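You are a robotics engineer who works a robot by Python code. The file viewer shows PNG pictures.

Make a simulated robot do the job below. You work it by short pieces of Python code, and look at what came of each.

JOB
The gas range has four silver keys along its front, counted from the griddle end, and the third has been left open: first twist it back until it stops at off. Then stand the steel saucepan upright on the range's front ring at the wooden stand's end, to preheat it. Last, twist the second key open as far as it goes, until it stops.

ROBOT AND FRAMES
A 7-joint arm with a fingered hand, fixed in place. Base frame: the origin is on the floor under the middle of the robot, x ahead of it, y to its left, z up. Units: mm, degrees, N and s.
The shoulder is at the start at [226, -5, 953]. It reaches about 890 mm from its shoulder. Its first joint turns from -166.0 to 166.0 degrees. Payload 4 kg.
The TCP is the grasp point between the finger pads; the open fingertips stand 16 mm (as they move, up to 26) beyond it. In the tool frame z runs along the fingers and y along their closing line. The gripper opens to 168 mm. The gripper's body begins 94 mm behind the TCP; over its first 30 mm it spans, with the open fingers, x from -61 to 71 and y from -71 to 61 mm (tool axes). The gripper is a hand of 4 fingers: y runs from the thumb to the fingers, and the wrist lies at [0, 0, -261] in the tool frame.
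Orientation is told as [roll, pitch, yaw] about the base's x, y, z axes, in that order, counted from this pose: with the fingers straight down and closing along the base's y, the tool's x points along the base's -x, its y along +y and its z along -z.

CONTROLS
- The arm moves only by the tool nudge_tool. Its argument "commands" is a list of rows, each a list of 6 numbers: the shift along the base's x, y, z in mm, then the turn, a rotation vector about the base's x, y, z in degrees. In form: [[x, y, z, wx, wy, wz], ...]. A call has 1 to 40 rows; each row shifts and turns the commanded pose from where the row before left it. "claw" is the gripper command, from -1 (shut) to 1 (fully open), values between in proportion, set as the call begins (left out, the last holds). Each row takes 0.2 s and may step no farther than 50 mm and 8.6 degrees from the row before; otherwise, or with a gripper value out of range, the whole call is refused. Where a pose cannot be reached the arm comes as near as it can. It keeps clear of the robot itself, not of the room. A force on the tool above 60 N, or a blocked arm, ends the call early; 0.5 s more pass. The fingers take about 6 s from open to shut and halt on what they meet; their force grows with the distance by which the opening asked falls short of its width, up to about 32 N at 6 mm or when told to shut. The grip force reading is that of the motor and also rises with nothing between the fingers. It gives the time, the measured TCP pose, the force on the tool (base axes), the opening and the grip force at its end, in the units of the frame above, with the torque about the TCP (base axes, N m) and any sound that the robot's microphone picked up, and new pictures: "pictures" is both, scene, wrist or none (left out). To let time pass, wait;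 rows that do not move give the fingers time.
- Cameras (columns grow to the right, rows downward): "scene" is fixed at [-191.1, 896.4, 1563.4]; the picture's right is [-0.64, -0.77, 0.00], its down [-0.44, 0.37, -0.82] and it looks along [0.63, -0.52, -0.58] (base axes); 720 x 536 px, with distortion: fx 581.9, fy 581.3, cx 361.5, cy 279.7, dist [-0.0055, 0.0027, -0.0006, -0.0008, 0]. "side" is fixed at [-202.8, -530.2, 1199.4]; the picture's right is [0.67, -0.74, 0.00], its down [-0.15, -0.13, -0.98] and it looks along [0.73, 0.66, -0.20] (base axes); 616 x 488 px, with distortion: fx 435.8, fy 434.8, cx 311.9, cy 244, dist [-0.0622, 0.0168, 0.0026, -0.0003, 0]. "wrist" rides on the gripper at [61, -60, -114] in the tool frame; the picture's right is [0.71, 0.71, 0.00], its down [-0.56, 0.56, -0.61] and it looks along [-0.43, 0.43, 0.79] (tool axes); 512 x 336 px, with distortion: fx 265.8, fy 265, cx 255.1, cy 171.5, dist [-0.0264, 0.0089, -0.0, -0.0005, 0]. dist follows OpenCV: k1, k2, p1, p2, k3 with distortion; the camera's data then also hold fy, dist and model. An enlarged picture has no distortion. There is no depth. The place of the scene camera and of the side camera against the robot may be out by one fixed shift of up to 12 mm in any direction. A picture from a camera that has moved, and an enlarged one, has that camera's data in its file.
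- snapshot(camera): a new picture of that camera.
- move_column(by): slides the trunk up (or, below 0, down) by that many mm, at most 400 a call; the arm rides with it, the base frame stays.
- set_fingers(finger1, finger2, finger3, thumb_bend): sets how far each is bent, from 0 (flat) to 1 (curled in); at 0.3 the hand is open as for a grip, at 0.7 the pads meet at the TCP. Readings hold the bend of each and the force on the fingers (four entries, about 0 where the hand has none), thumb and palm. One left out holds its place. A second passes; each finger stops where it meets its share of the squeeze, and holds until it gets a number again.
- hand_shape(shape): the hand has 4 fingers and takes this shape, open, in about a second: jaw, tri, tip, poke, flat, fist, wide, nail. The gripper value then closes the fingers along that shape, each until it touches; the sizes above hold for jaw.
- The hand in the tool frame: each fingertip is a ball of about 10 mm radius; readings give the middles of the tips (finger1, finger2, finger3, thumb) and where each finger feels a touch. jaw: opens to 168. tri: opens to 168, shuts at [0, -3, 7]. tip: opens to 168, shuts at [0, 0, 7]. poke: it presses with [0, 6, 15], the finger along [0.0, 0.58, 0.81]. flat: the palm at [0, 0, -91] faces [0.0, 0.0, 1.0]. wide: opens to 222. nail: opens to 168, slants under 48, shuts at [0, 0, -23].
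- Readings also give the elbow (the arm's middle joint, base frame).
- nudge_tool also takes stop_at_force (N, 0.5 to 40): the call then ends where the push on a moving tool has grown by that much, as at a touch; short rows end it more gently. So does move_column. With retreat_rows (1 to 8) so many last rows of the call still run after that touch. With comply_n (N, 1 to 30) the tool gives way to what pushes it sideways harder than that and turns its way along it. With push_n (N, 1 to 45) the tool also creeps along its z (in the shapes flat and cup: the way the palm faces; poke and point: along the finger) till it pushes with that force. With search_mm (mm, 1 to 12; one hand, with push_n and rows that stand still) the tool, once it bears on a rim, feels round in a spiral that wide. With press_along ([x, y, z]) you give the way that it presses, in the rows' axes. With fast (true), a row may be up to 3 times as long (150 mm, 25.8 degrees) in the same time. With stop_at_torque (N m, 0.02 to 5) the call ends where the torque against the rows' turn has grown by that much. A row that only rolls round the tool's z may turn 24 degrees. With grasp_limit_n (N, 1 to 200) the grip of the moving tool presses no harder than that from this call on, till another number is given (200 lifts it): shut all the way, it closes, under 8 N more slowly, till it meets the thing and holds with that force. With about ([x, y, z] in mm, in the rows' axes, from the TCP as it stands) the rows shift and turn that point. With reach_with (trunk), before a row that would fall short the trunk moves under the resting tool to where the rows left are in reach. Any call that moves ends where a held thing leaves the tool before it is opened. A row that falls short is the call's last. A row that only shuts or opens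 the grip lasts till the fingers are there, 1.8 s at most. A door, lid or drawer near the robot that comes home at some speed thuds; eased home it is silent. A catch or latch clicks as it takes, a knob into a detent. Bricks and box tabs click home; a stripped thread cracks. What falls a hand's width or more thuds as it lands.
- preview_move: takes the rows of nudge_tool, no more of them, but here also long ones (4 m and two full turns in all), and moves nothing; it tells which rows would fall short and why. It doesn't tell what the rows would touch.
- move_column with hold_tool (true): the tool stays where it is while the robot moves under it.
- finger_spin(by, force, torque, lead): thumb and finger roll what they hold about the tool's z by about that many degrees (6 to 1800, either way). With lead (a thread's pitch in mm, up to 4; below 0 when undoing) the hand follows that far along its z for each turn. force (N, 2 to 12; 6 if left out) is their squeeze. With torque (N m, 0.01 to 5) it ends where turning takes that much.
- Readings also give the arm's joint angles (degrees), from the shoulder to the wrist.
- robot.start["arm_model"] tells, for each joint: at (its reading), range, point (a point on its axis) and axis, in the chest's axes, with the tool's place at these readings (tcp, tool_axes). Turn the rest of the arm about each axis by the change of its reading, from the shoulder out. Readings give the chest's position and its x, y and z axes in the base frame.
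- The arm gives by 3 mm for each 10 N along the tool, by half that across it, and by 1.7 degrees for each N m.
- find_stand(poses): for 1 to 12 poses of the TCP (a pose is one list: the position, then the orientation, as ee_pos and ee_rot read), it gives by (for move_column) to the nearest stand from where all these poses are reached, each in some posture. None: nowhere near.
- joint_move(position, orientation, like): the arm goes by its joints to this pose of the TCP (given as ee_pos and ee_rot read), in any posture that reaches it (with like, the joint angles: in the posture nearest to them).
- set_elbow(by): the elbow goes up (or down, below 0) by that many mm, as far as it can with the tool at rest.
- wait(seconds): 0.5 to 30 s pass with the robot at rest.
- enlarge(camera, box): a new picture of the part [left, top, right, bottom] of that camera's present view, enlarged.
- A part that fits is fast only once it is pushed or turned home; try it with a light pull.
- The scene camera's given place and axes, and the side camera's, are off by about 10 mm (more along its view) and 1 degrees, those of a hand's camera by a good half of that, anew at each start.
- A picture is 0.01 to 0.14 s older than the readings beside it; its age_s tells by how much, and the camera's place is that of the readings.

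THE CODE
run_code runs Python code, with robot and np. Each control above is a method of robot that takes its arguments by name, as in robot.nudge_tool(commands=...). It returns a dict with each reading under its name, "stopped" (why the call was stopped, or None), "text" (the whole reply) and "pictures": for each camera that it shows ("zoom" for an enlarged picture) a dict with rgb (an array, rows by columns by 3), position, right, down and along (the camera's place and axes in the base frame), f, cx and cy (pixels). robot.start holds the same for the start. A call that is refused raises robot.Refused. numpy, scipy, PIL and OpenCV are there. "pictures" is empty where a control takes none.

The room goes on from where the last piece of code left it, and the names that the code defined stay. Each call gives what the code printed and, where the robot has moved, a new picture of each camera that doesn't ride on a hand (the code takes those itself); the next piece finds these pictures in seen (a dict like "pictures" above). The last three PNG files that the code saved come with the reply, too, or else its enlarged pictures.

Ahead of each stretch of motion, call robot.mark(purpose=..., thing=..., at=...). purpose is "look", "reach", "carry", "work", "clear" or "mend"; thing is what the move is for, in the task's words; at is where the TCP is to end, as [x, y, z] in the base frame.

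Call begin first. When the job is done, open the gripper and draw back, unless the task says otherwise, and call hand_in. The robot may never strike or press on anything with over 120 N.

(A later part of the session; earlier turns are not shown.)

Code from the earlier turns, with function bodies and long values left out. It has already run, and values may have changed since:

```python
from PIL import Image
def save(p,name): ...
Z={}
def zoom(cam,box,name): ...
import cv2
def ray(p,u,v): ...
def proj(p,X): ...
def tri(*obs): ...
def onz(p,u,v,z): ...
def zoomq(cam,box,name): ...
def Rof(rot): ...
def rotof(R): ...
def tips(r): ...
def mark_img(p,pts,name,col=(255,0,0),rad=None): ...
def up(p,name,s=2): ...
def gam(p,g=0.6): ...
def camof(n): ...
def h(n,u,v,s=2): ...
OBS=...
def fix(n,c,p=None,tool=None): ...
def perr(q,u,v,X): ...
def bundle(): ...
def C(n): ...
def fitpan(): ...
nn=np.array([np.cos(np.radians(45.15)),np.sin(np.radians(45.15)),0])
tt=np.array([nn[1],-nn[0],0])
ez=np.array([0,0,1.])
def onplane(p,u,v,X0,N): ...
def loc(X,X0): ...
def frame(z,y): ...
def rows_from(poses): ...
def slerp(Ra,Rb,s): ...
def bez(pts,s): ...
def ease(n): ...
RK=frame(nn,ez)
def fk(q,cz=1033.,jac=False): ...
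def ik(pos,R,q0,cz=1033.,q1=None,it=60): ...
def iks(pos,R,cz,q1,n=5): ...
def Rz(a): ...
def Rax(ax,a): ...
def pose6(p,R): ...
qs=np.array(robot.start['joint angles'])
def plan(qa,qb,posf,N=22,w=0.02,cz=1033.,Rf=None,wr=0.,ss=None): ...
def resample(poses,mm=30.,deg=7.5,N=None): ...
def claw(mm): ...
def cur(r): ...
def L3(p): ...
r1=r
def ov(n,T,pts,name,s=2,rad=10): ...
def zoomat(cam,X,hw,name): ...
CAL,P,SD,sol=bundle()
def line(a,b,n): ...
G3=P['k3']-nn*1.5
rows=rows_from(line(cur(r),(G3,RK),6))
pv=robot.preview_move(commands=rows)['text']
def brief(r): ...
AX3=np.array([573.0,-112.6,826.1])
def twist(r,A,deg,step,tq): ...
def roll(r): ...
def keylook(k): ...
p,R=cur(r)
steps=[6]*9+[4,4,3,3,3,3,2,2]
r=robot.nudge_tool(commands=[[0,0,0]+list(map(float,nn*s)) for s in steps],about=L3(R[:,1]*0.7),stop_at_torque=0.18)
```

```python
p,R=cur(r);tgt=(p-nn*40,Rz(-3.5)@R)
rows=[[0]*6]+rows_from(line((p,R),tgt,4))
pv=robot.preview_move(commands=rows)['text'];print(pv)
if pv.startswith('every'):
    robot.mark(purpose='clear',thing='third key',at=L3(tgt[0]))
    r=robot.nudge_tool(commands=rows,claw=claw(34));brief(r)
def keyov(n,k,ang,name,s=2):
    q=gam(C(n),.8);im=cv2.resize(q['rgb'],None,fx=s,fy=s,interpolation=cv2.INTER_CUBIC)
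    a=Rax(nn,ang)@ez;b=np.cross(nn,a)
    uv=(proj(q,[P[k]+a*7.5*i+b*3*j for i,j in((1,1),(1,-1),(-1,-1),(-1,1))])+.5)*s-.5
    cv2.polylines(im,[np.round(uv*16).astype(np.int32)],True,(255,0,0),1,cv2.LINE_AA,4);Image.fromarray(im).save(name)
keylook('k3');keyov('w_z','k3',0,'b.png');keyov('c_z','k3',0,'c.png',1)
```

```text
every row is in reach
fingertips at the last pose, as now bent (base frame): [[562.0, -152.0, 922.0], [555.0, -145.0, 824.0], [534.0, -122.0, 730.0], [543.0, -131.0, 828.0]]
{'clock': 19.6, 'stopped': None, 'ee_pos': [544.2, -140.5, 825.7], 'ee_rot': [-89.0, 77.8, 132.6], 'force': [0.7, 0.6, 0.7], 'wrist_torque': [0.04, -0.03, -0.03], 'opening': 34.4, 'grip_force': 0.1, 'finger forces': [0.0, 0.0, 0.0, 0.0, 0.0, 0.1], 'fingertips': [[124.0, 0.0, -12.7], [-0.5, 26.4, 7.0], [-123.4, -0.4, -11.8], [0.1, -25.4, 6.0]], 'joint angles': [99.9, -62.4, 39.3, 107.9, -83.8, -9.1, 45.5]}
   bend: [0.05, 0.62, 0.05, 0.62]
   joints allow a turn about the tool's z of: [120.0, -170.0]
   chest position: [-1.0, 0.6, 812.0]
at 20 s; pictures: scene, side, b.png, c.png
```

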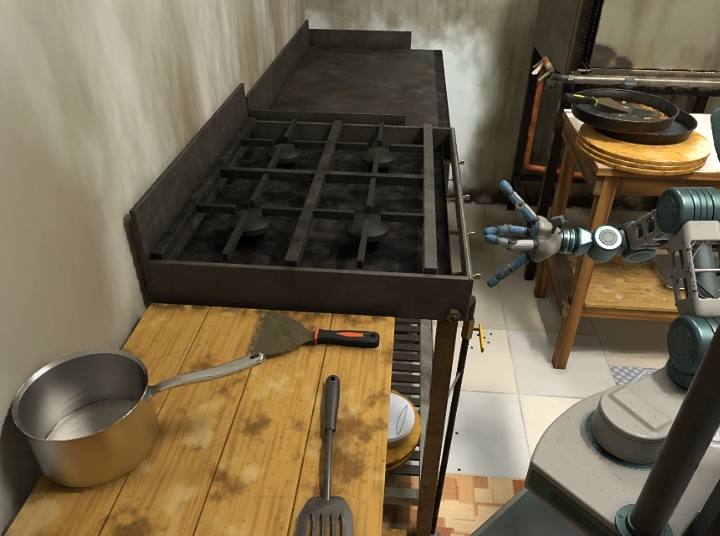

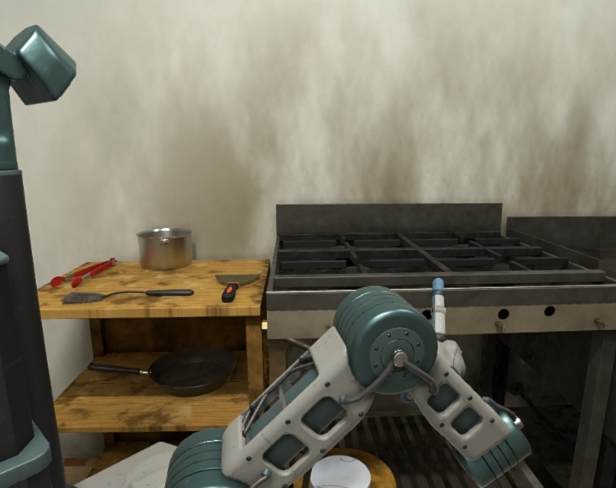

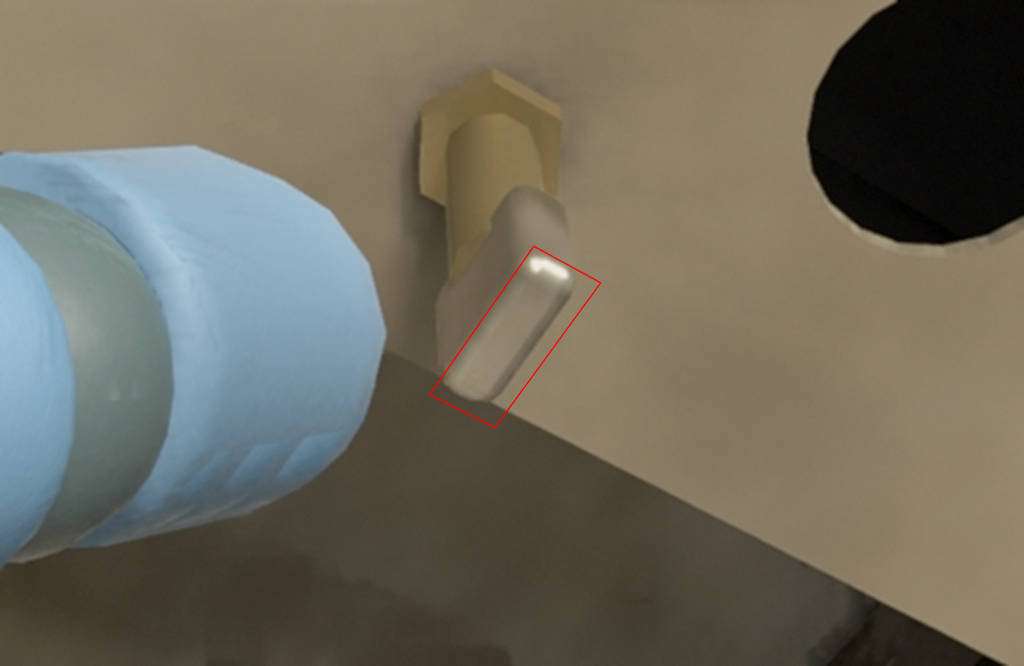

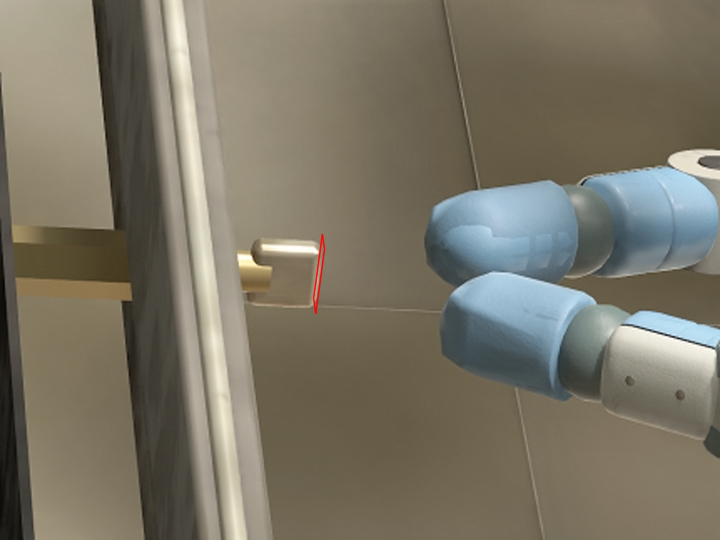

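```python
Z['w_4z']=Z['w_z'];OBS['k3'].append(h('w_4z',508,328))
CAL,P,SD,sol=bundle();print(P['k3'],P['k2'])
RING=np.mean([P[k] for k in('Ff','Fb','Fg','Fs')],0);print('ring',RING)
PAN=fitpan()
HE=tri((C('c_sp'),205,160),(C('s_pan'),283,189))[0];print(HE)
hd=np.r_[PAN[:2]-HE[:2],0];print(np.linalg.norm(hd));hd/=np.linalg.norm(hd);print(np.degrees(np.arctan2(hd[1],hd[0])))
hl=np.cross(ez,hd)
p,R=cur(r1)
for nm,uv,x in [('f2 knuckle',(534,171),13),('f2 base',(775,232),0),('f2 dip',(365,240),0),('thumb knuckle',(440,712),15),('thumb dip',(308,590),0),('palm',(733,442),0)]:
    print(nm,(onplane(C('c_h1'),uv[0]/2,uv[1]/2,p+R[:,0]*x,R[:,0])-p)@R)
for nm,uv,y in [('f1 knuckle',(600,543),13),('f1 base',(765,525),0)]:
    print(nm,(onplane(C('c_h1'),uv[0]/2,uv[1]/2,p+R[:,1]*y,R[:,1])-p)@R)
print('cam',(tri((C('c_h1'),450,442),(C('s_h1'),338,428))[0]-p)@R)
up(zoomq('scene',[135,325,275,430],'c_hd'),'a.png',2)
up(zoomq('side',[135,222,197,272],'s_hd'),'b.png',2)
```

```text
cost 35.91457473973689 99
[[4.41, 8.85, 29.63, 0.23, 0.42, -0.18], [2.16, 7.0, 4.4, -0.27, -0.54, 0.1], [-0.41, -0.24, 5.03, 0.5, -0.37, 0.43]]
[ 573.9 -112.   825.7] [ 711.8 -249.1  825.6]
ring [693.  127.9 918.1]
[522.  804.6 934.2  89.5] [0.4 0.7 0.9 1.  0.1 0.1 0.6 0.5 1.8 1.9 1.  2.  0.9 1.3 0.2 0.9 0.9 0.3 0.6 0.5 0.4 0.7 0.5 0.3 0.8]
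[398.6 578.8 953.5]
257.29318455381986
61.3311738495697
f2 knuckle [ 13.   59.8 -41.9]
f2 base [ -0.   45.3 -94.4]
f2 dip [ -0.   38.2 -12.1]
thumb knuckle [ 15.  -60.3 -42.6]
thumb dip [ -0.  -40.7 -12.4]
palm [ -0.   -0.8 -94.7]
f1 knuckle [ 91.5  13.  -56.1]
f1 base [ 45.5  -0.  -95.9]
cam [  67.8  -68.  -133.9]
at 20 s; pictures: a.png, b.png
```

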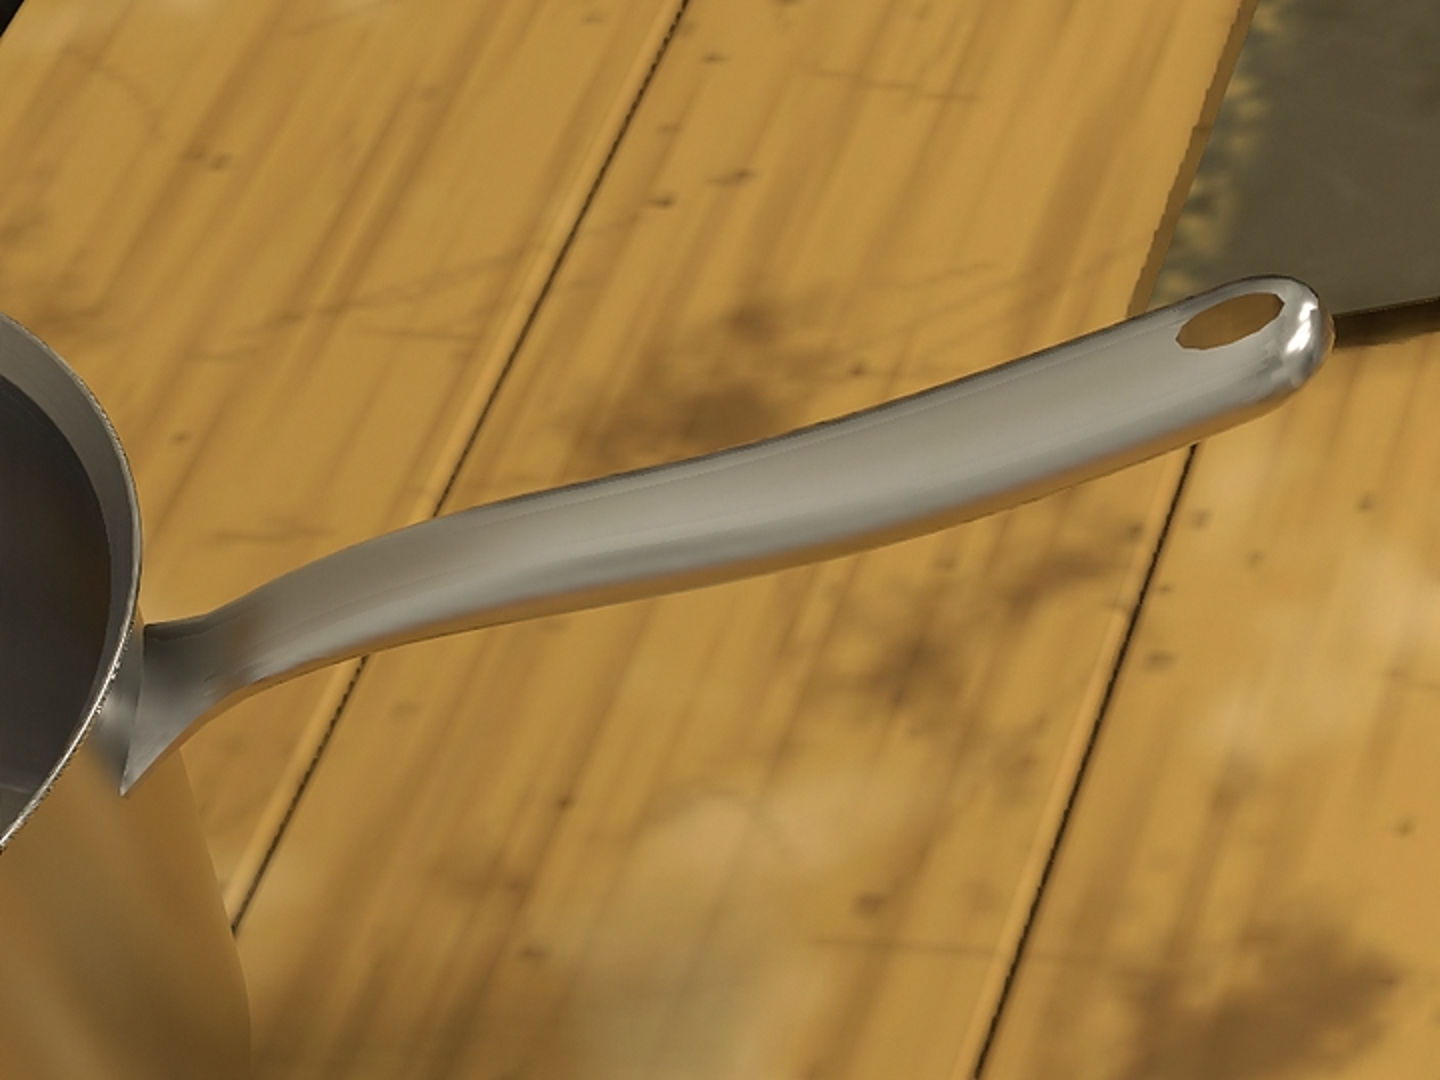

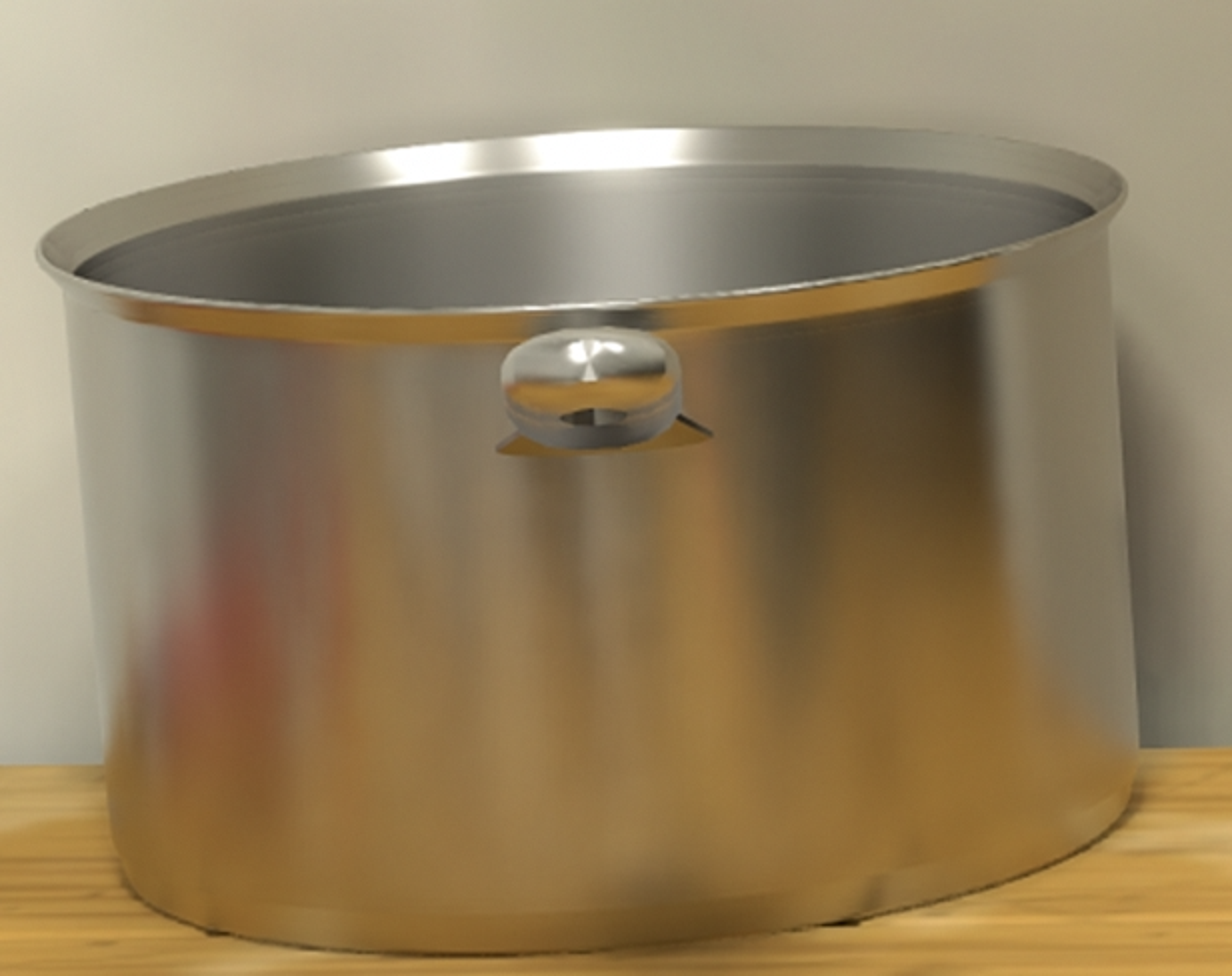

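```python
PC=np.r_[PAN[:2],0]
HE,e=tri((C('c_hd'),1327/2,325/2),(C('s_hd'),590/2,364/2));print(HE,e)
hd=np.r_[PAN[:2]-HE[:2],0];hd/=np.linalg.norm(hd);hl=np.cross(ez,hd)
def hloc(X): return np.array([-(X-PC)@hd,(X-PC)@hl,X[2]])
prof=[((210,612),(235,700)),((340,550),(365,655)),((440,516),(465,630)),((600,477),(625,602)),((760,437),(790,565)),((900,397),(935,530)),((1050,345),(1090,480)),((1200,293),(1240,425))]
for a,b in prof:
    m=(np.array(a)+b)/4;X=onplane(C('c_hd'),*m,PC,hl);o,d=ray(C('c_hd'),*m)
    da=ray(C('c_hd'),a[0]/2,a[1]/2)[1];db=ray(C('c_hd'),b[0]/2,b[1]/2)[1]
    ax=-hd+.22*ez;N=np.cross(d,ax);N/=np.linalg.norm(N)
    print(hloc(X),'w',abs((da-db)@N)*np.linalg.norm(X-o),np.round(N@np.c_[hl,ez],2).tolist())
Xm=HE+hd*60
for uv in [(501,385),(682,385),(590,327),(592,448)]:print(hloc(onplane(C('s_hd'),uv[0]/2,uv[1]/2,Xm,hd)))
print('bottom',hloc(onplane(C('s_hd'),630/2,950/2,PC-hd*80,hd)))
for uv in [(85,530),(1125,500)]:print(hloc(onplane(C('s_hd'),uv[0]/2,uv[1]/2,PC,hd)))
Z['s1']=robot.snapshot(camera='side')['pictures']['side']
for nm,uv in [('stand corner',(394,317)),('stand front',(382,535)),('stand back',(152,303)),('stand back2',(8,535)),('spat',(325,520))]:
    X=onz(C('c0'),*uv,825);print(nm,X,loc(X,P['k3']),hloc(X))
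print(hloc(P['sp']),hloc(P['sh']),loc(PAN[:3],P['k3']))
```

```text
[398.  579.3 955.6] [0.4, 0.4]
[ 97.9   0.  918.7] w 12.990709641787701 [0.66, -0.74]
[117.1  -0.  925.8] w 15.293078153123382 [0.66, -0.74]
[131.4  -0.  929. ] w 16.52780214767626 [0.66, -0.74]
[154.   -0.  931.4] w 18.06999854479841 [0.66, -0.74]
[177.1   0.  934.8] w 18.716614647057593 [0.66, -0.73]
[197.6  -0.  938.5] w 19.627056670865937 [0.66, -0.73]
[219.8  -0.  944.6] w 20.10601311138446 [0.66, -0.74]
[241.7  -0.  951.2] w 19.69171088245883 [0.66, -0.74]
[197.2  13.2 942.3]
[197.2 -12.7 940.5]
[197.2  -0.1 950.3]
[197.2   0.9 931.7]
bottom [ 80.    2.  822.8]
[ -0.   85.9 884.4]
[ -0.  -86.2 877.1]
stand corner [462.4 254.3 825. ] [ 181.1 -337.3   -0.7] [ 510.7 -213.2  825. ]
stand front [133.3 577.6 825. ] [ 178.2 -798.7   -0.7] [386.3 231.1 825. ]
stand back [806.  601.1 825. ] [ 669.2 -338.3   -0.7] [  41.3 -346.9  825. ]
stand back2 [446. 955. 825.] [ 666.3 -843.1   -0.7] [-95.1 139.1 825. ]
spat [198.6 622.3 825. ] [ 255.9 -783.9   -0.7] [315.7 195.4 825. ]
[364.8 -53.7 838.4] [ 450.5 -145.5  843.3] [ 613.2 -683.2  108.5]
at 20 s; pictures: none, as the robot has not moved
```

```python
for nm,a,b in [('valve end1',(483,351),(289,397)),('valve end2',(480,325),(328,396)),('pipe bend',(472,299),(327,358))]:
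    X,e=tri((C('c0'),*a),(C('s0'),*b));print(nm,X,e,loc(X,P['k3']),np.hypot(X[0]-59,X[1]))
q=np.array(r['joint angles']);pts=fk(q,812.)[2]
zoomq('side',[330,270,600,484],'s_arm');ov('s_arm',pts[3:6],pts,'a.png',2,rad=60)
zoomq('scene',[530,150,720,400],'c_arm');ov('c_arm',pts[1:7],pts,'b.png',2,rad=60)
pts1=fk(np.array(r1['joint angles']),1033.)[2];pts0=fk(qs,1033.)[2]
ov('c0',pts0[1:3],pts0,'c.png',2,rad=75)
```

```text
valve end1 [375.1  65.5 690.1] [1.4, 1.4] [ -14.4 -266.1 -135.6] 322.7768770678201
valve end2 [433.8   6.1 692.2] [0.8, 0.8] [ -15.1 -182.6 -133.5] 374.8191840291693
pipe bend [452.3  25.6 765.8] [0.3, 0.3] [  11.8 -183.2  -59.9] 394.1119926563517
at 20 s; pictures: a.png, b.png, c.png
```

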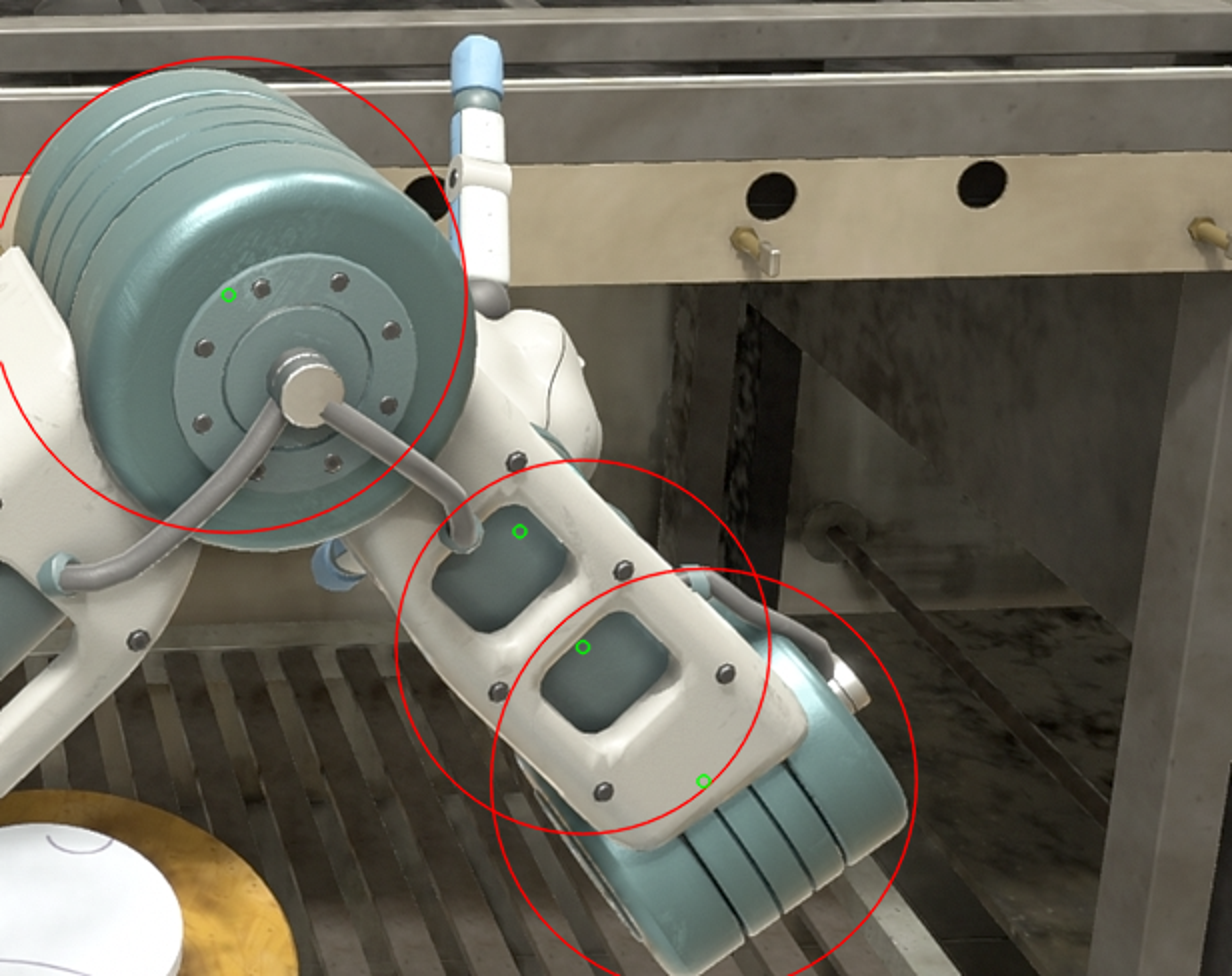

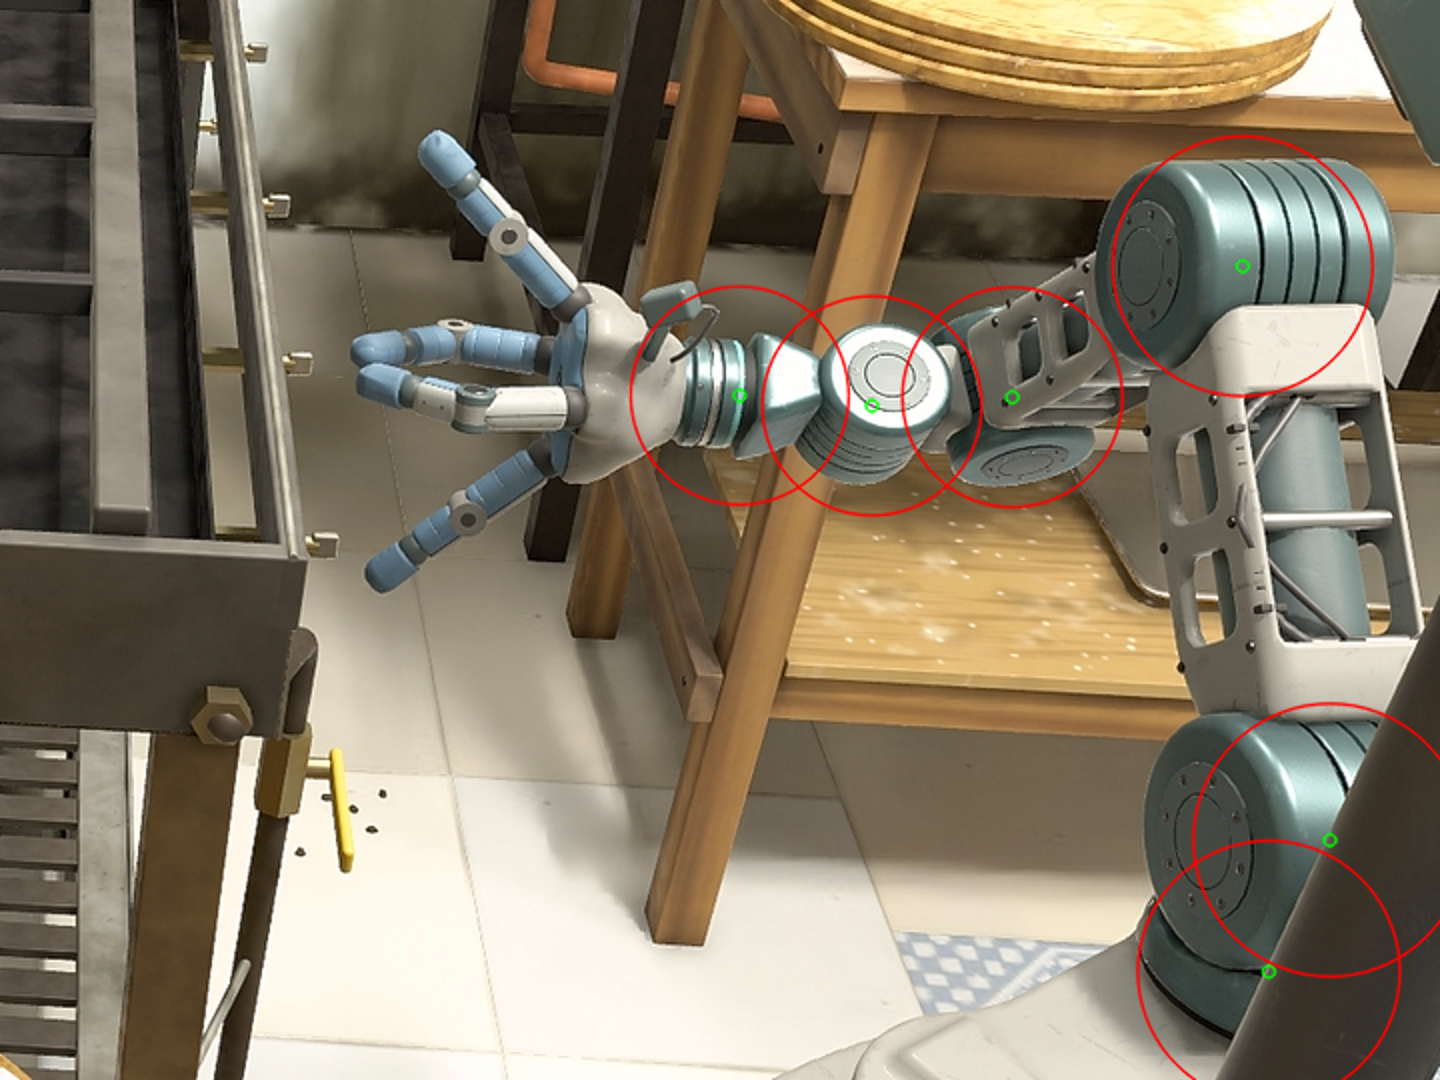

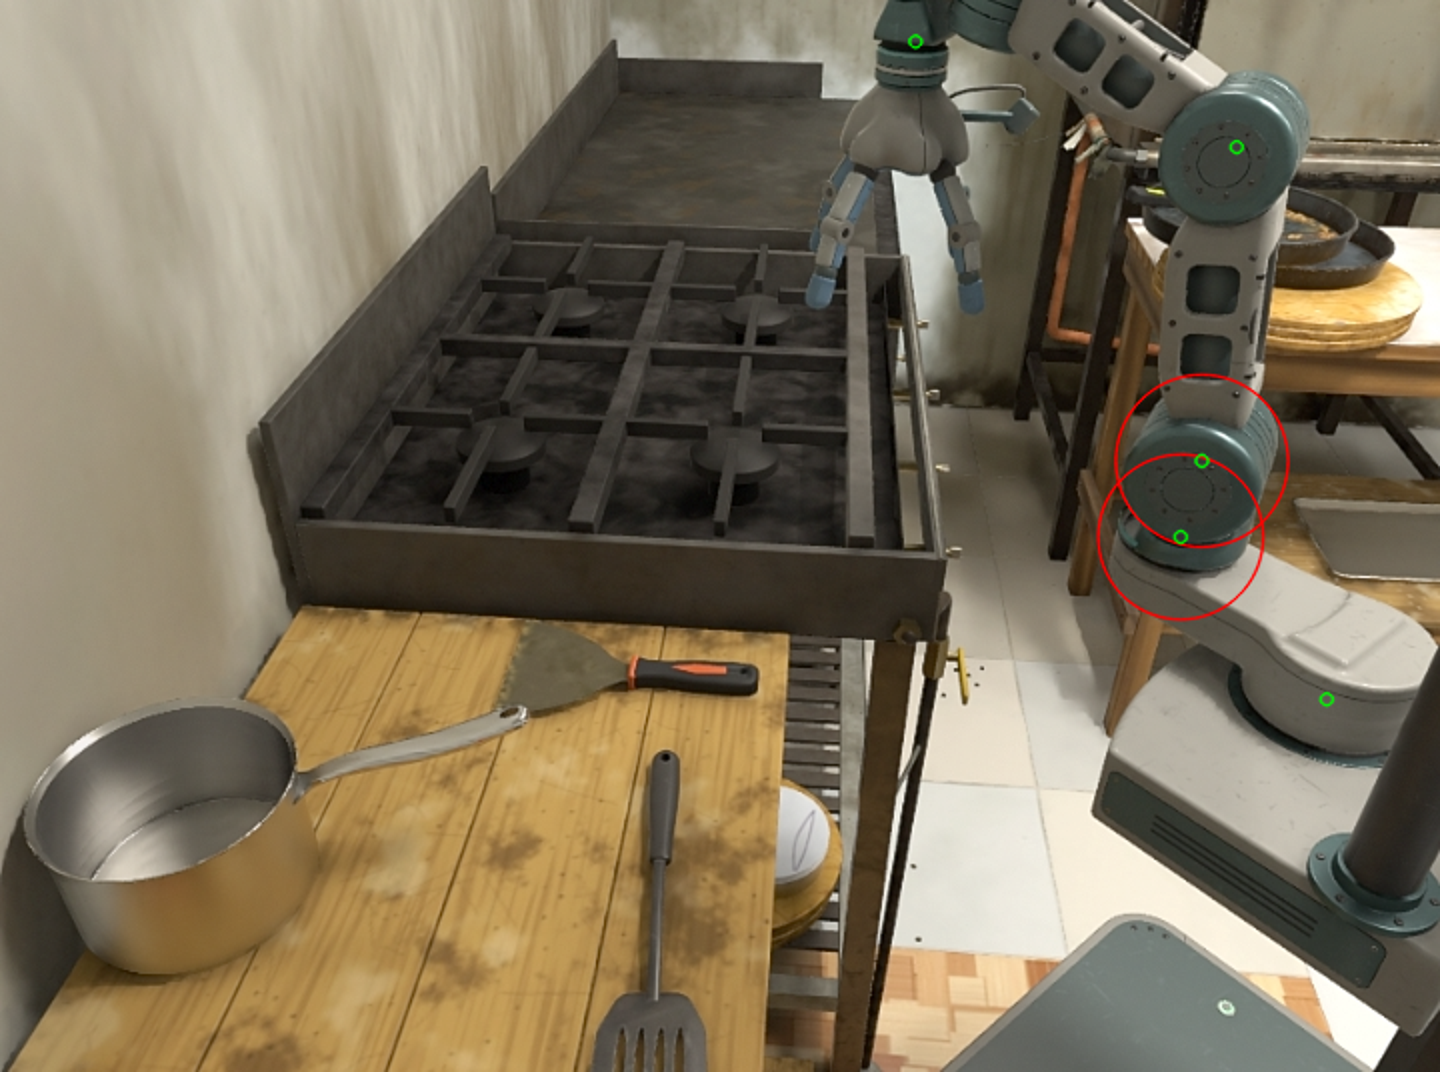

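```python
def hpt(s,z): return PC-hd*s+ez*z
PITCH=4.
RG=Rax(hl,-PITCH)@frame(hd,-hl)   # x up, thumb left
print(np.round(RG,2).tolist())
GP=hpt(165,933)-RG[:,2]*6
chord=(hpt(165,933)-HE);chord/=np.linalg.norm(chord)
PRE=GP-chord*125
print(GP,PRE)
for cz in (812,930):
  for nm,p in(('pre',PRE),('grasp',GP),('lift',GP+ez*135-hd*30)):
    print(cz,nm,[np.round(s[0]).astype(int).tolist() for s in (iks(p,RG,cz,q1,3) for q1 in(-60,-30,0,20,40)) if s])
  for psi in (10,20,30,45,60):
    Rp=Rz(psi-61.3);p=np.r_[RING[:2],95.]+Rp@(GP-PC)
    print(cz,psi,[np.round(s[0]).astype(int).tolist() for s in (iks(p,Rp@RG,cz,q1,3) for q1 in(-100,-60,0,40,70,100,130)) if s])
Xf=onz(C('c_arm'),652/2,944/2,0);print(Xf,loc(Xf,P['k3']))
for uv in [(872,115),(843,76)]:print(loc(onplane(C('c_arm'),uv[0]/2,uv[1]/2,Xf,tt),P['k3']))
```

```text
[[-0.03, 0.88, 0.48], [-0.06, -0.48, 0.87], [1.0, -0.0, 0.07]]
[439.5 654.8 932.6] [381.  548.4 962.4]
812 pre [[-60, 6, -18, 142, -8, -37, 85], [-30, -57, -8, 135, 33, -36, 109], [0, -93, 9, 115, 38, -32, 110], [20, -110, 19, 100, 34, -29, 106], [40, -125, 30, 83, 27, -25, 100]]
812 grasp [[-60, 2, 11, 117, -5, -42, 87], [-30, -46, 17, 109, 19, -39, 101], [0, -82, 33, 85, 25, -30, 101], [20, -102, 46, 62, 22, -21, 97]]
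812 lift [[-60, 2, -5, 107, -4, -17, 89], [-30, -47, 2, 100, 16, -15, 93], [0, -84, 20, 77, 23, -10, 93], [20, -103, 37, 51, 22, -2, 89]]
812 10 [[-60, 124, -28, 140, -76, -10, 69], [40, -127, -20, 134, 80, -9, 115]]
812 20 [[40, -105, -40, 144, 47, -13, 100], [70, -119, -20, 130, 32, -22, 100], [100, -133, -4, 115, 15, -24, 95]]
812 30 [[40, -25, -40, 144, -47, -13, 80], [70, -82, -22, 131, -19, -22, 84], [100, -110, -3, 114, -22, -23, 82], [130, -130, 13, 95, -32, -19, 81]]
812 45 [[70, -51, -2, 116, -67, -14, 68], [100, -88, 15, 94, -60, -14, 74], [130, -115, 35, 62, -60, -8, 84]]
812 60 [[100, -80, 51, 33, -79, -3, 96]]
930 pre [[-30, -65, 23, 141, 74, -55, 158], [0, -96, 29, 121, 58, -48, 137], [20, -112, 35, 105, 46, -45, 124], [40, -126, 42, 89, 34, -41, 112]]
930 grasp [[-60, 4, 29, 121, -11, -64, 81], [-30, -49, 35, 112, 33, -57, 117], [0, -84, 47, 89, 32, -45, 112], [20, -102, 58, 66, 26, -35, 104], [40, -119, 80, 22, 19, -16, 94]]
930 lift [[-60, 3, 3, 123, -5, -40, 87], [-30, -48, 10, 115, 21, -37, 102], [0, -84, 25, 93, 27, -30, 103], [20, -103, 38, 73, 24, -23, 98], [40, -120, 55, 43, 19, -11, 93]]
930 10 []
930 20 [[70, -125, -2, 145, 52, -44, 129], [100, -135, 8, 128, 23, -47, 106]]
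930 30 [[70, -77, -6, 146, -35, -49, 64], [100, -107, 10, 126, -34, -45, 66], [130, -129, 23, 107, -40, -37, 65]]
930 45 [[70, -50, 15, 130, -78, -23, 37], [100, -87, 27, 106, -68, -24, 50], [130, -115, 42, 77, -66, -18, 63]]
930 60 [[100, -80, 52, 61, -82, -8, 67]]
[ 585.3 -724.     0. ] [-425.9  439.8 -825.7]
[-424.4  439.8  -31.9]
[-397.9  439.8   -3.8]
at 20 s; pictures: none, as the robot has not moved
```

```python
K3=P['k3'].copy()
BOX={'range':([36,-325,0],[680,480,890]),'grate':([90,-325,0],[680,480,919]),'splash':([670,-325,0],[690,520,1020]),'keys':([0,-190,815],[36,440,835]),'stand':([178,-1150,0],[670,-335,824]),'tools':([200,-830,0],[420,-340,846]),'table':([-1500,430,0],[-395,950,900]),'wall':([715,-2000,0],[900,2000,3000]),'valve':([-20,-270,0],[36,-170,800])}
def clear(Xs,rs,skip=()):
    best=(1e9,None,None)
    for i,(X,rad) in enumerate(zip(Xs,rs)):
        l=loc(X,K3)
        for nm,(a,b) in BOX.items():
            if nm in skip:continue
            d=np.linalg.norm(np.maximum(0,np.maximum(a-l,l-b)))-rad
            if d<best[0]:best=(round(float(d)),nm,i)
    return best
def body(p,R,q=None,op=168,cz=812.):
    t=op/2+10;k=50+t*.38
    H=[(t,0,9),(-t,0,9),(0,t,9),(0,-t,9),(k,0,-44),(-k,0,-44),(0,k,-44),(0,-k,-44),(0,0,-115),(68,-68,-134),(0,0,-200),(0,0,-261),(0,0,-336)]
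    rs=[12]*4+[17]*4+[60,24,40,48,62];Xs=list(p+np.array(H)@R.T)
    if q is not None:
        pts=fk(q,cz)[2];Xs[-1]=pts[4];Xs+=[pts[2],pts[3],(pts[2]+pts[3])/2,(pts[3]+pts[4])/2];rs+=[85,72,55,50]
    return Xs,rs
p,R=cur(r)
ctrl=[p,p+ez*260-nn*10,np.array([600,120,1120.]),np.array([440,380,1060.]),PRE+np.array([-15,-70,25.]),PRE]
path=[(bez(ctrl,s),slerp(R,RG,s*s*(3-2*s))) for s in np.linspace(0,1,60)]
poses=resample(path,mm=42)
q=np.array(r['joint angles'])
for i,(pp,RR) in enumerate(poses):
    q,e=ik(pp,RR,q,812.);print(pp,np.round(q),round(e,1),clear(*body(pp,RR,q,max(56,168-5.5*i))))
rows=rows_from(poses);print(len(rows),robot.preview_move(commands=rows)['text'])
PSI=36
Rp=Rz(PSI-61.3);PL=np.r_[RING[:2],95.]+Rp@(GP-PC)
chain=poses+[(GP,RG),(GP+ez*135-hd*20,RG),(PL+ez*40,Rp@RG),(PL,Rp@RG),(PL-Rp@chord*125,Rp@RG)]
print(robot.preview_move(commands=rows_from(chain))['text'])
```

```text
[ 544.2 -140.5  825.7] [100. -62.  39. 108. -84.  -9.  46.] 0.0 (50, 'range', 3)
[ 543.9 -140.4  839.5] [100. -62.  37. 108. -84.  -9.  48.] 0.0 (51, 'range', 3)
[ 543.7 -138.7  867. ] [ 99. -62.  32. 108. -83.  -8.  53.] 0.0 (50, 'range', 3)
[ 544.3 -130.   907.3] [ 98. -61.  26. 107. -81.  -8.  60.] 0.0 (44, 'range', 3)
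[ 545.4 -113.5  945.1] [ 96. -61.  19. 106. -79.  -8.  67.] 0.0 (32, 'range', 3)
[546.3 -89.3 978.4] [ 94. -63.  14. 106. -76.  -8.  73.] 0.0 (15, 'range', 3)
[ 546.2  -58.6 1005.9] [ 91. -65.   8. 106. -72.  -8.  78.] 0.0 (-5, 'range', 3)
[ 544.5  -23.2 1027.1] [ 89. -68.   3. 106. -67.  -9.  82.] 0.0 (-12, 'range', 0)
[ 540.9   14.8 1042.8] [ 86. -71.  -1. 108. -61.  -9.  85.] 0.0 (-17, 'valve', 7)
[ 535.5   54.4 1053.4] [ 82. -76.  -5. 110. -54. -10.  88.] 0.0 (-32, 'valve', 8)
[ 528.2   94.5 1060. ] [ 78. -80.  -9. 111. -46. -11.  89.] 0.0 (-60, 'valve', 8)
[ 519.3  134.7 1063.2] [ 74. -86. -11. 113. -37. -11.  91.] 0.0 (-60, 'valve', 8)
[ 508.9  174.7 1063.6] [ 69. -92. -13. 115. -28. -13.  92.] 0.0 (-60, 'range', 8)
[ 497.1  214.2 1061.6] [ 64. -98. -14. 116. -18. -14.  93.] 0.0 (-60, 'range', 8)
[ 484.   253.2 1057.3] [  60. -104.  -13.  116.   -9.  -16.   94.] 0.0 (-60, 'range', 8)
[ 469.9  291.6 1051.2] [  56. -109.  -11.  115.    0.  -18.   95.] 0.0 (-43, 'grate', 8)
[ 455.   329.3 1043.3] [  52. -114.   -7.  114.    8.  -20.   96.] 0.0 (-17, 'stand', 4)
[ 439.3  366.3 1033.7] [  48. -118.   -3.  112.   14.  -22.   98.] 0.0 (-17, 'stand', 4)
[ 423.4  402.7 1022.4] [  45. -120.    1.  110.   20.  -23.   99.] 0.0 (-28, 'stand', 8)
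[ 407.6  438.6 1009.4] [  41. -122.    6.  106.   24.  -25.  101.] 0.0 (-43, 'stand', 8)
[393.  474.4 994.7] [  38. -122.   12.  103.   28.  -26.  102.] 0.0 (-59, 'stand', 8)
[382.  510.7 978.4] [  34. -121.   18.   98.   30.  -27.  103.] 0.0 (-60, 'stand', 8)
[379.5 535.7 967.3] [  31. -119.   22.   95.   31.  -28.  103.] 0.0 (-60, 'stand', 8)
[381.  548.4 962.4] [  29. -117.   24.   93.   31.  -28.  103.] 0.0 (-60, 'stand', 8)
23 every row is in reach
fingertips at the last pose, as now bent (base frame): [[371.0, 530.0, 1086.0], [407.0, 542.0, 963.0], [380.0, 545.0, 838.0], [361.0, 566.0, 963.0]]
every row is in reach
fingertips at the last pose, as now bent (base frame): [[440.0, -55.0, 1181.0], [477.0, -61.0, 1058.0], [454.0, -46.0, 933.0], [446.0, -19.0, 1058.0]]
at 20 s; pictures: scene, side
```

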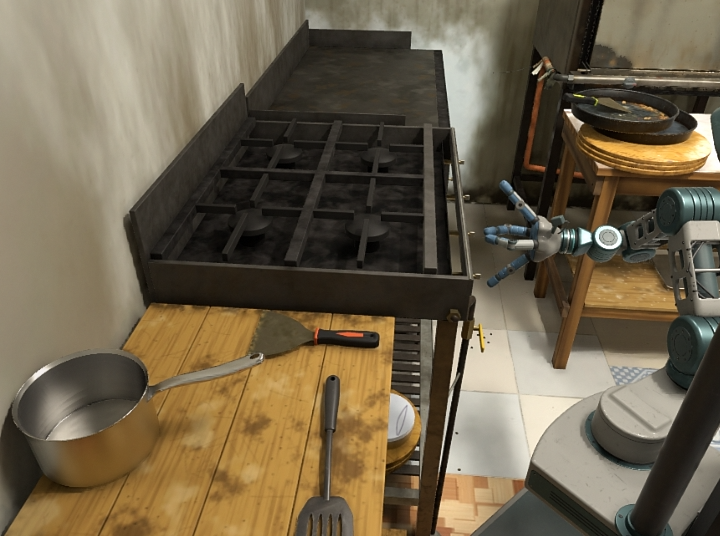

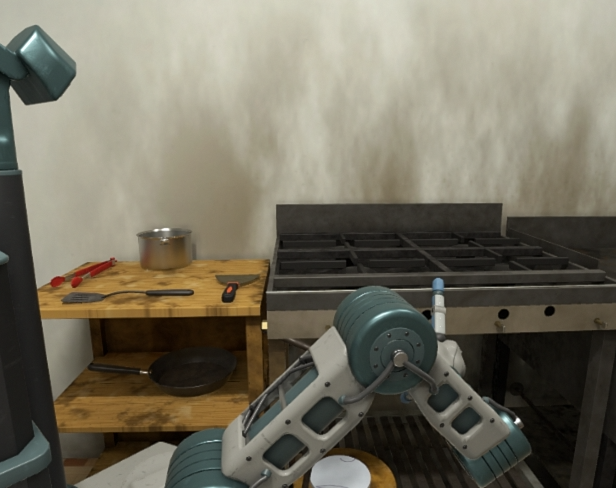

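```python
K3[2]=0
q=np.array(r['joint angles'])
for i,(pp,RR) in enumerate(poses+[(GP,RG)]):
    q,e=ik(pp,RR,q,812.);print(pp,clear(*body(pp,RR,q,max(56,168-5.5*i))),clear(*body(pp,RR,q,168)))
```

```text
[ 544.2 -140.5  825.7] (16, 'keys', 3) (16, 'keys', 3)
[ 543.9 -140.4  839.5] (24, 'keys', 3) (24, 'keys', 3)
[ 543.7 -138.7  867. ] (27, 'keys', 2) (27, 'keys', 2)
[ 544.3 -130.   907.3] (12, 'keys', 1) (12, 'keys', 1)
[ 545.4 -113.5  945.1] (19, 'keys', 1) (9, 'keys', 1)
[546.3 -89.3 978.4] (19, 'range', 1) (17, 'range', 1)
[ 546.2  -58.6 1005.9] (29, 'range', 1) (13, 'range', 1)
[ 544.5  -23.2 1027.1] (39, 'grate', 1) (29, 'grate', 1)
[ 540.9   14.8 1042.8] (43, 'grate', 1) (22, 'grate', 1)
[ 535.5   54.4 1053.4] (54, 'grate', 1) (30, 'grate', 1)
[ 528.2   94.5 1060. ] (51, 'grate', 5) (36, 'grate', 1)
[ 519.3  134.7 1063.2] (52, 'grate', 5) (39, 'grate', 1)
[ 508.9  174.7 1063.6] (53, 'grate', 5) (40, 'grate', 1)
[ 497.1  214.2 1061.6] (52, 'grate', 5) (38, 'grate', 1)
[ 484.   253.2 1057.3] (49, 'grate', 5) (34, 'grate', 1)
[ 469.9  291.6 1051.2] (52, 'grate', 5) (40, 'grate', 5)
[ 455.   329.3 1043.3] (69, 'grate', 8) (62, 'grate', 5)
[ 439.3  366.3 1033.7] (78, 'grate', 8) (78, 'grate', 8)
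[ 423.4  402.7 1022.4] (90, 'tools', 5) (71, 'tools', 1)
[ 407.6  438.6 1009.4] (78, 'tools', 5) (58, 'tools', 1)
[393.  474.4 994.7] (64, 'tools', 5) (43, 'tools', 5)
[382.  510.7 978.4] (48, 'tools', 5) (27, 'tools', 5)
[379.5 535.7 967.3] (37, 'tools', 5) (16, 'tools', 5)
[381.  548.4 962.4] (32, 'tools', 5) (11, 'tools', 5)
[439.5 654.8 932.6] (2, 'tools', 5) (-17, 'tools', 5)
at 20 s; pictures: none, as the robot has not moved
```

```python
p,R=cur(r)
ctrl=[p,p+ez*170-nn*15,p+ez*280-nn*10-tt*20,np.array([585,170,1110.]),np.array([440,380,1060.]),PRE+np.array([-15,-60,22.]),PRE]
path=[(bez(ctrl,s),slerp(R,RG,np.clip((s-.2)/.8,0,1))) for s in np.linspace(0,1,60)]
poses=resample(path,mm=42)
q=np.array(r['joint angles']);cl=[]
for i,(pp,RR) in enumerate(poses):
    q,e=ik(pp,RR,q,812.);cl.append(min(clear(*body(pp,RR,q,max(56,168-5.5*i)))[0],clear(*body(pp,RR,q,max(56,min(168,190-5.5*i))))[0]))
print(cl)
rows=rows_from(poses);pv=robot.preview_move(commands=rows)['text'];print(len(rows),pv)
if pv.startswith('every') and min(cl)>=15:
    robot.mark(purpose='reach',thing='steel saucepan',at=L3(GP))
    r=robot.hand_shape(shape='jaw')
    r=robot.nudge_tool(commands=rows,claw=claw(56));brief(r)
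    r5=r;T5=tips(r)
    HL=[hpt(s,z) for s,z in[(257,955.6),(241.7,951.2),(219.8,944.6),(197.6,938.5),(177,934.8),(154,931.4),(131,929),(98,918.7)]]
    Z['w5']=robot.snapshot(camera='wrist')['pictures']['wrist']
    th=np.linspace(0,2*np.pi,24);RIM=np.c_[PAN[0]+PAN[3]*np.cos(th),PAN[1]+PAN[3]*np.sin(th),PAN[2]+0*th]
    ov('w5',T5,HL+list(RIM),'a.png',3)
    zoomat('scene',HE-hd*30,90,'c_5z');ov('c_5z',T5,HL,'b.png',2)
    zoomat('side',P['k3'],25,'s_z');keyov('s_z','k3',0,'c.png',1)
```

```text
[16, 24, 30, 22, 23, 42, 37, 48, 51, 50, 57, 56, 54, 53, 51, 47, 54, 72, 83, 87, 75, 61, 46, 36, 32]
24 every row is in reach
fingertips at the last pose, as now bent (base frame): [[371.0, 530.0, 1085.0], [408.0, 542.0, 963.0], [380.0, 545.0, 838.0], [362.0, 566.0, 963.0]]
{'clock': 25.8, 'stopped': None, 'ee_pos': [383.0, 547.9, 962.8], 'ee_rot': [177.3, 85.8, 58.5], 'force': [-0.4, -0.5, 0.0], 'wrist_torque': [0.02, -0.02, -0.03], 'opening': 57.4, 'grip_force': 0.1, 'finger forces': [0.0, 0.0, 0.0, 0.0, 0.0, 0.0], 'fingertips': [[37.1, 0.6, 5.5], [-0.6, 37.6, 5.5], [-37.5, -0.2, 6.1], [0.2, -36.7, 6.0]], 'joint angles': [23.6, -112.9, 21.2, 97.6, 32.6, -29.1, 104.9]}
   bend: [0.57, 0.57, 0.57, 0.56]
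   joints allow a turn about the tool's z of: [70.0, -280.0]
   chest position: [-1.2, 0.6, 811.8]
at 26 s; pictures: scene, side, a.png, b.png, c.png
```

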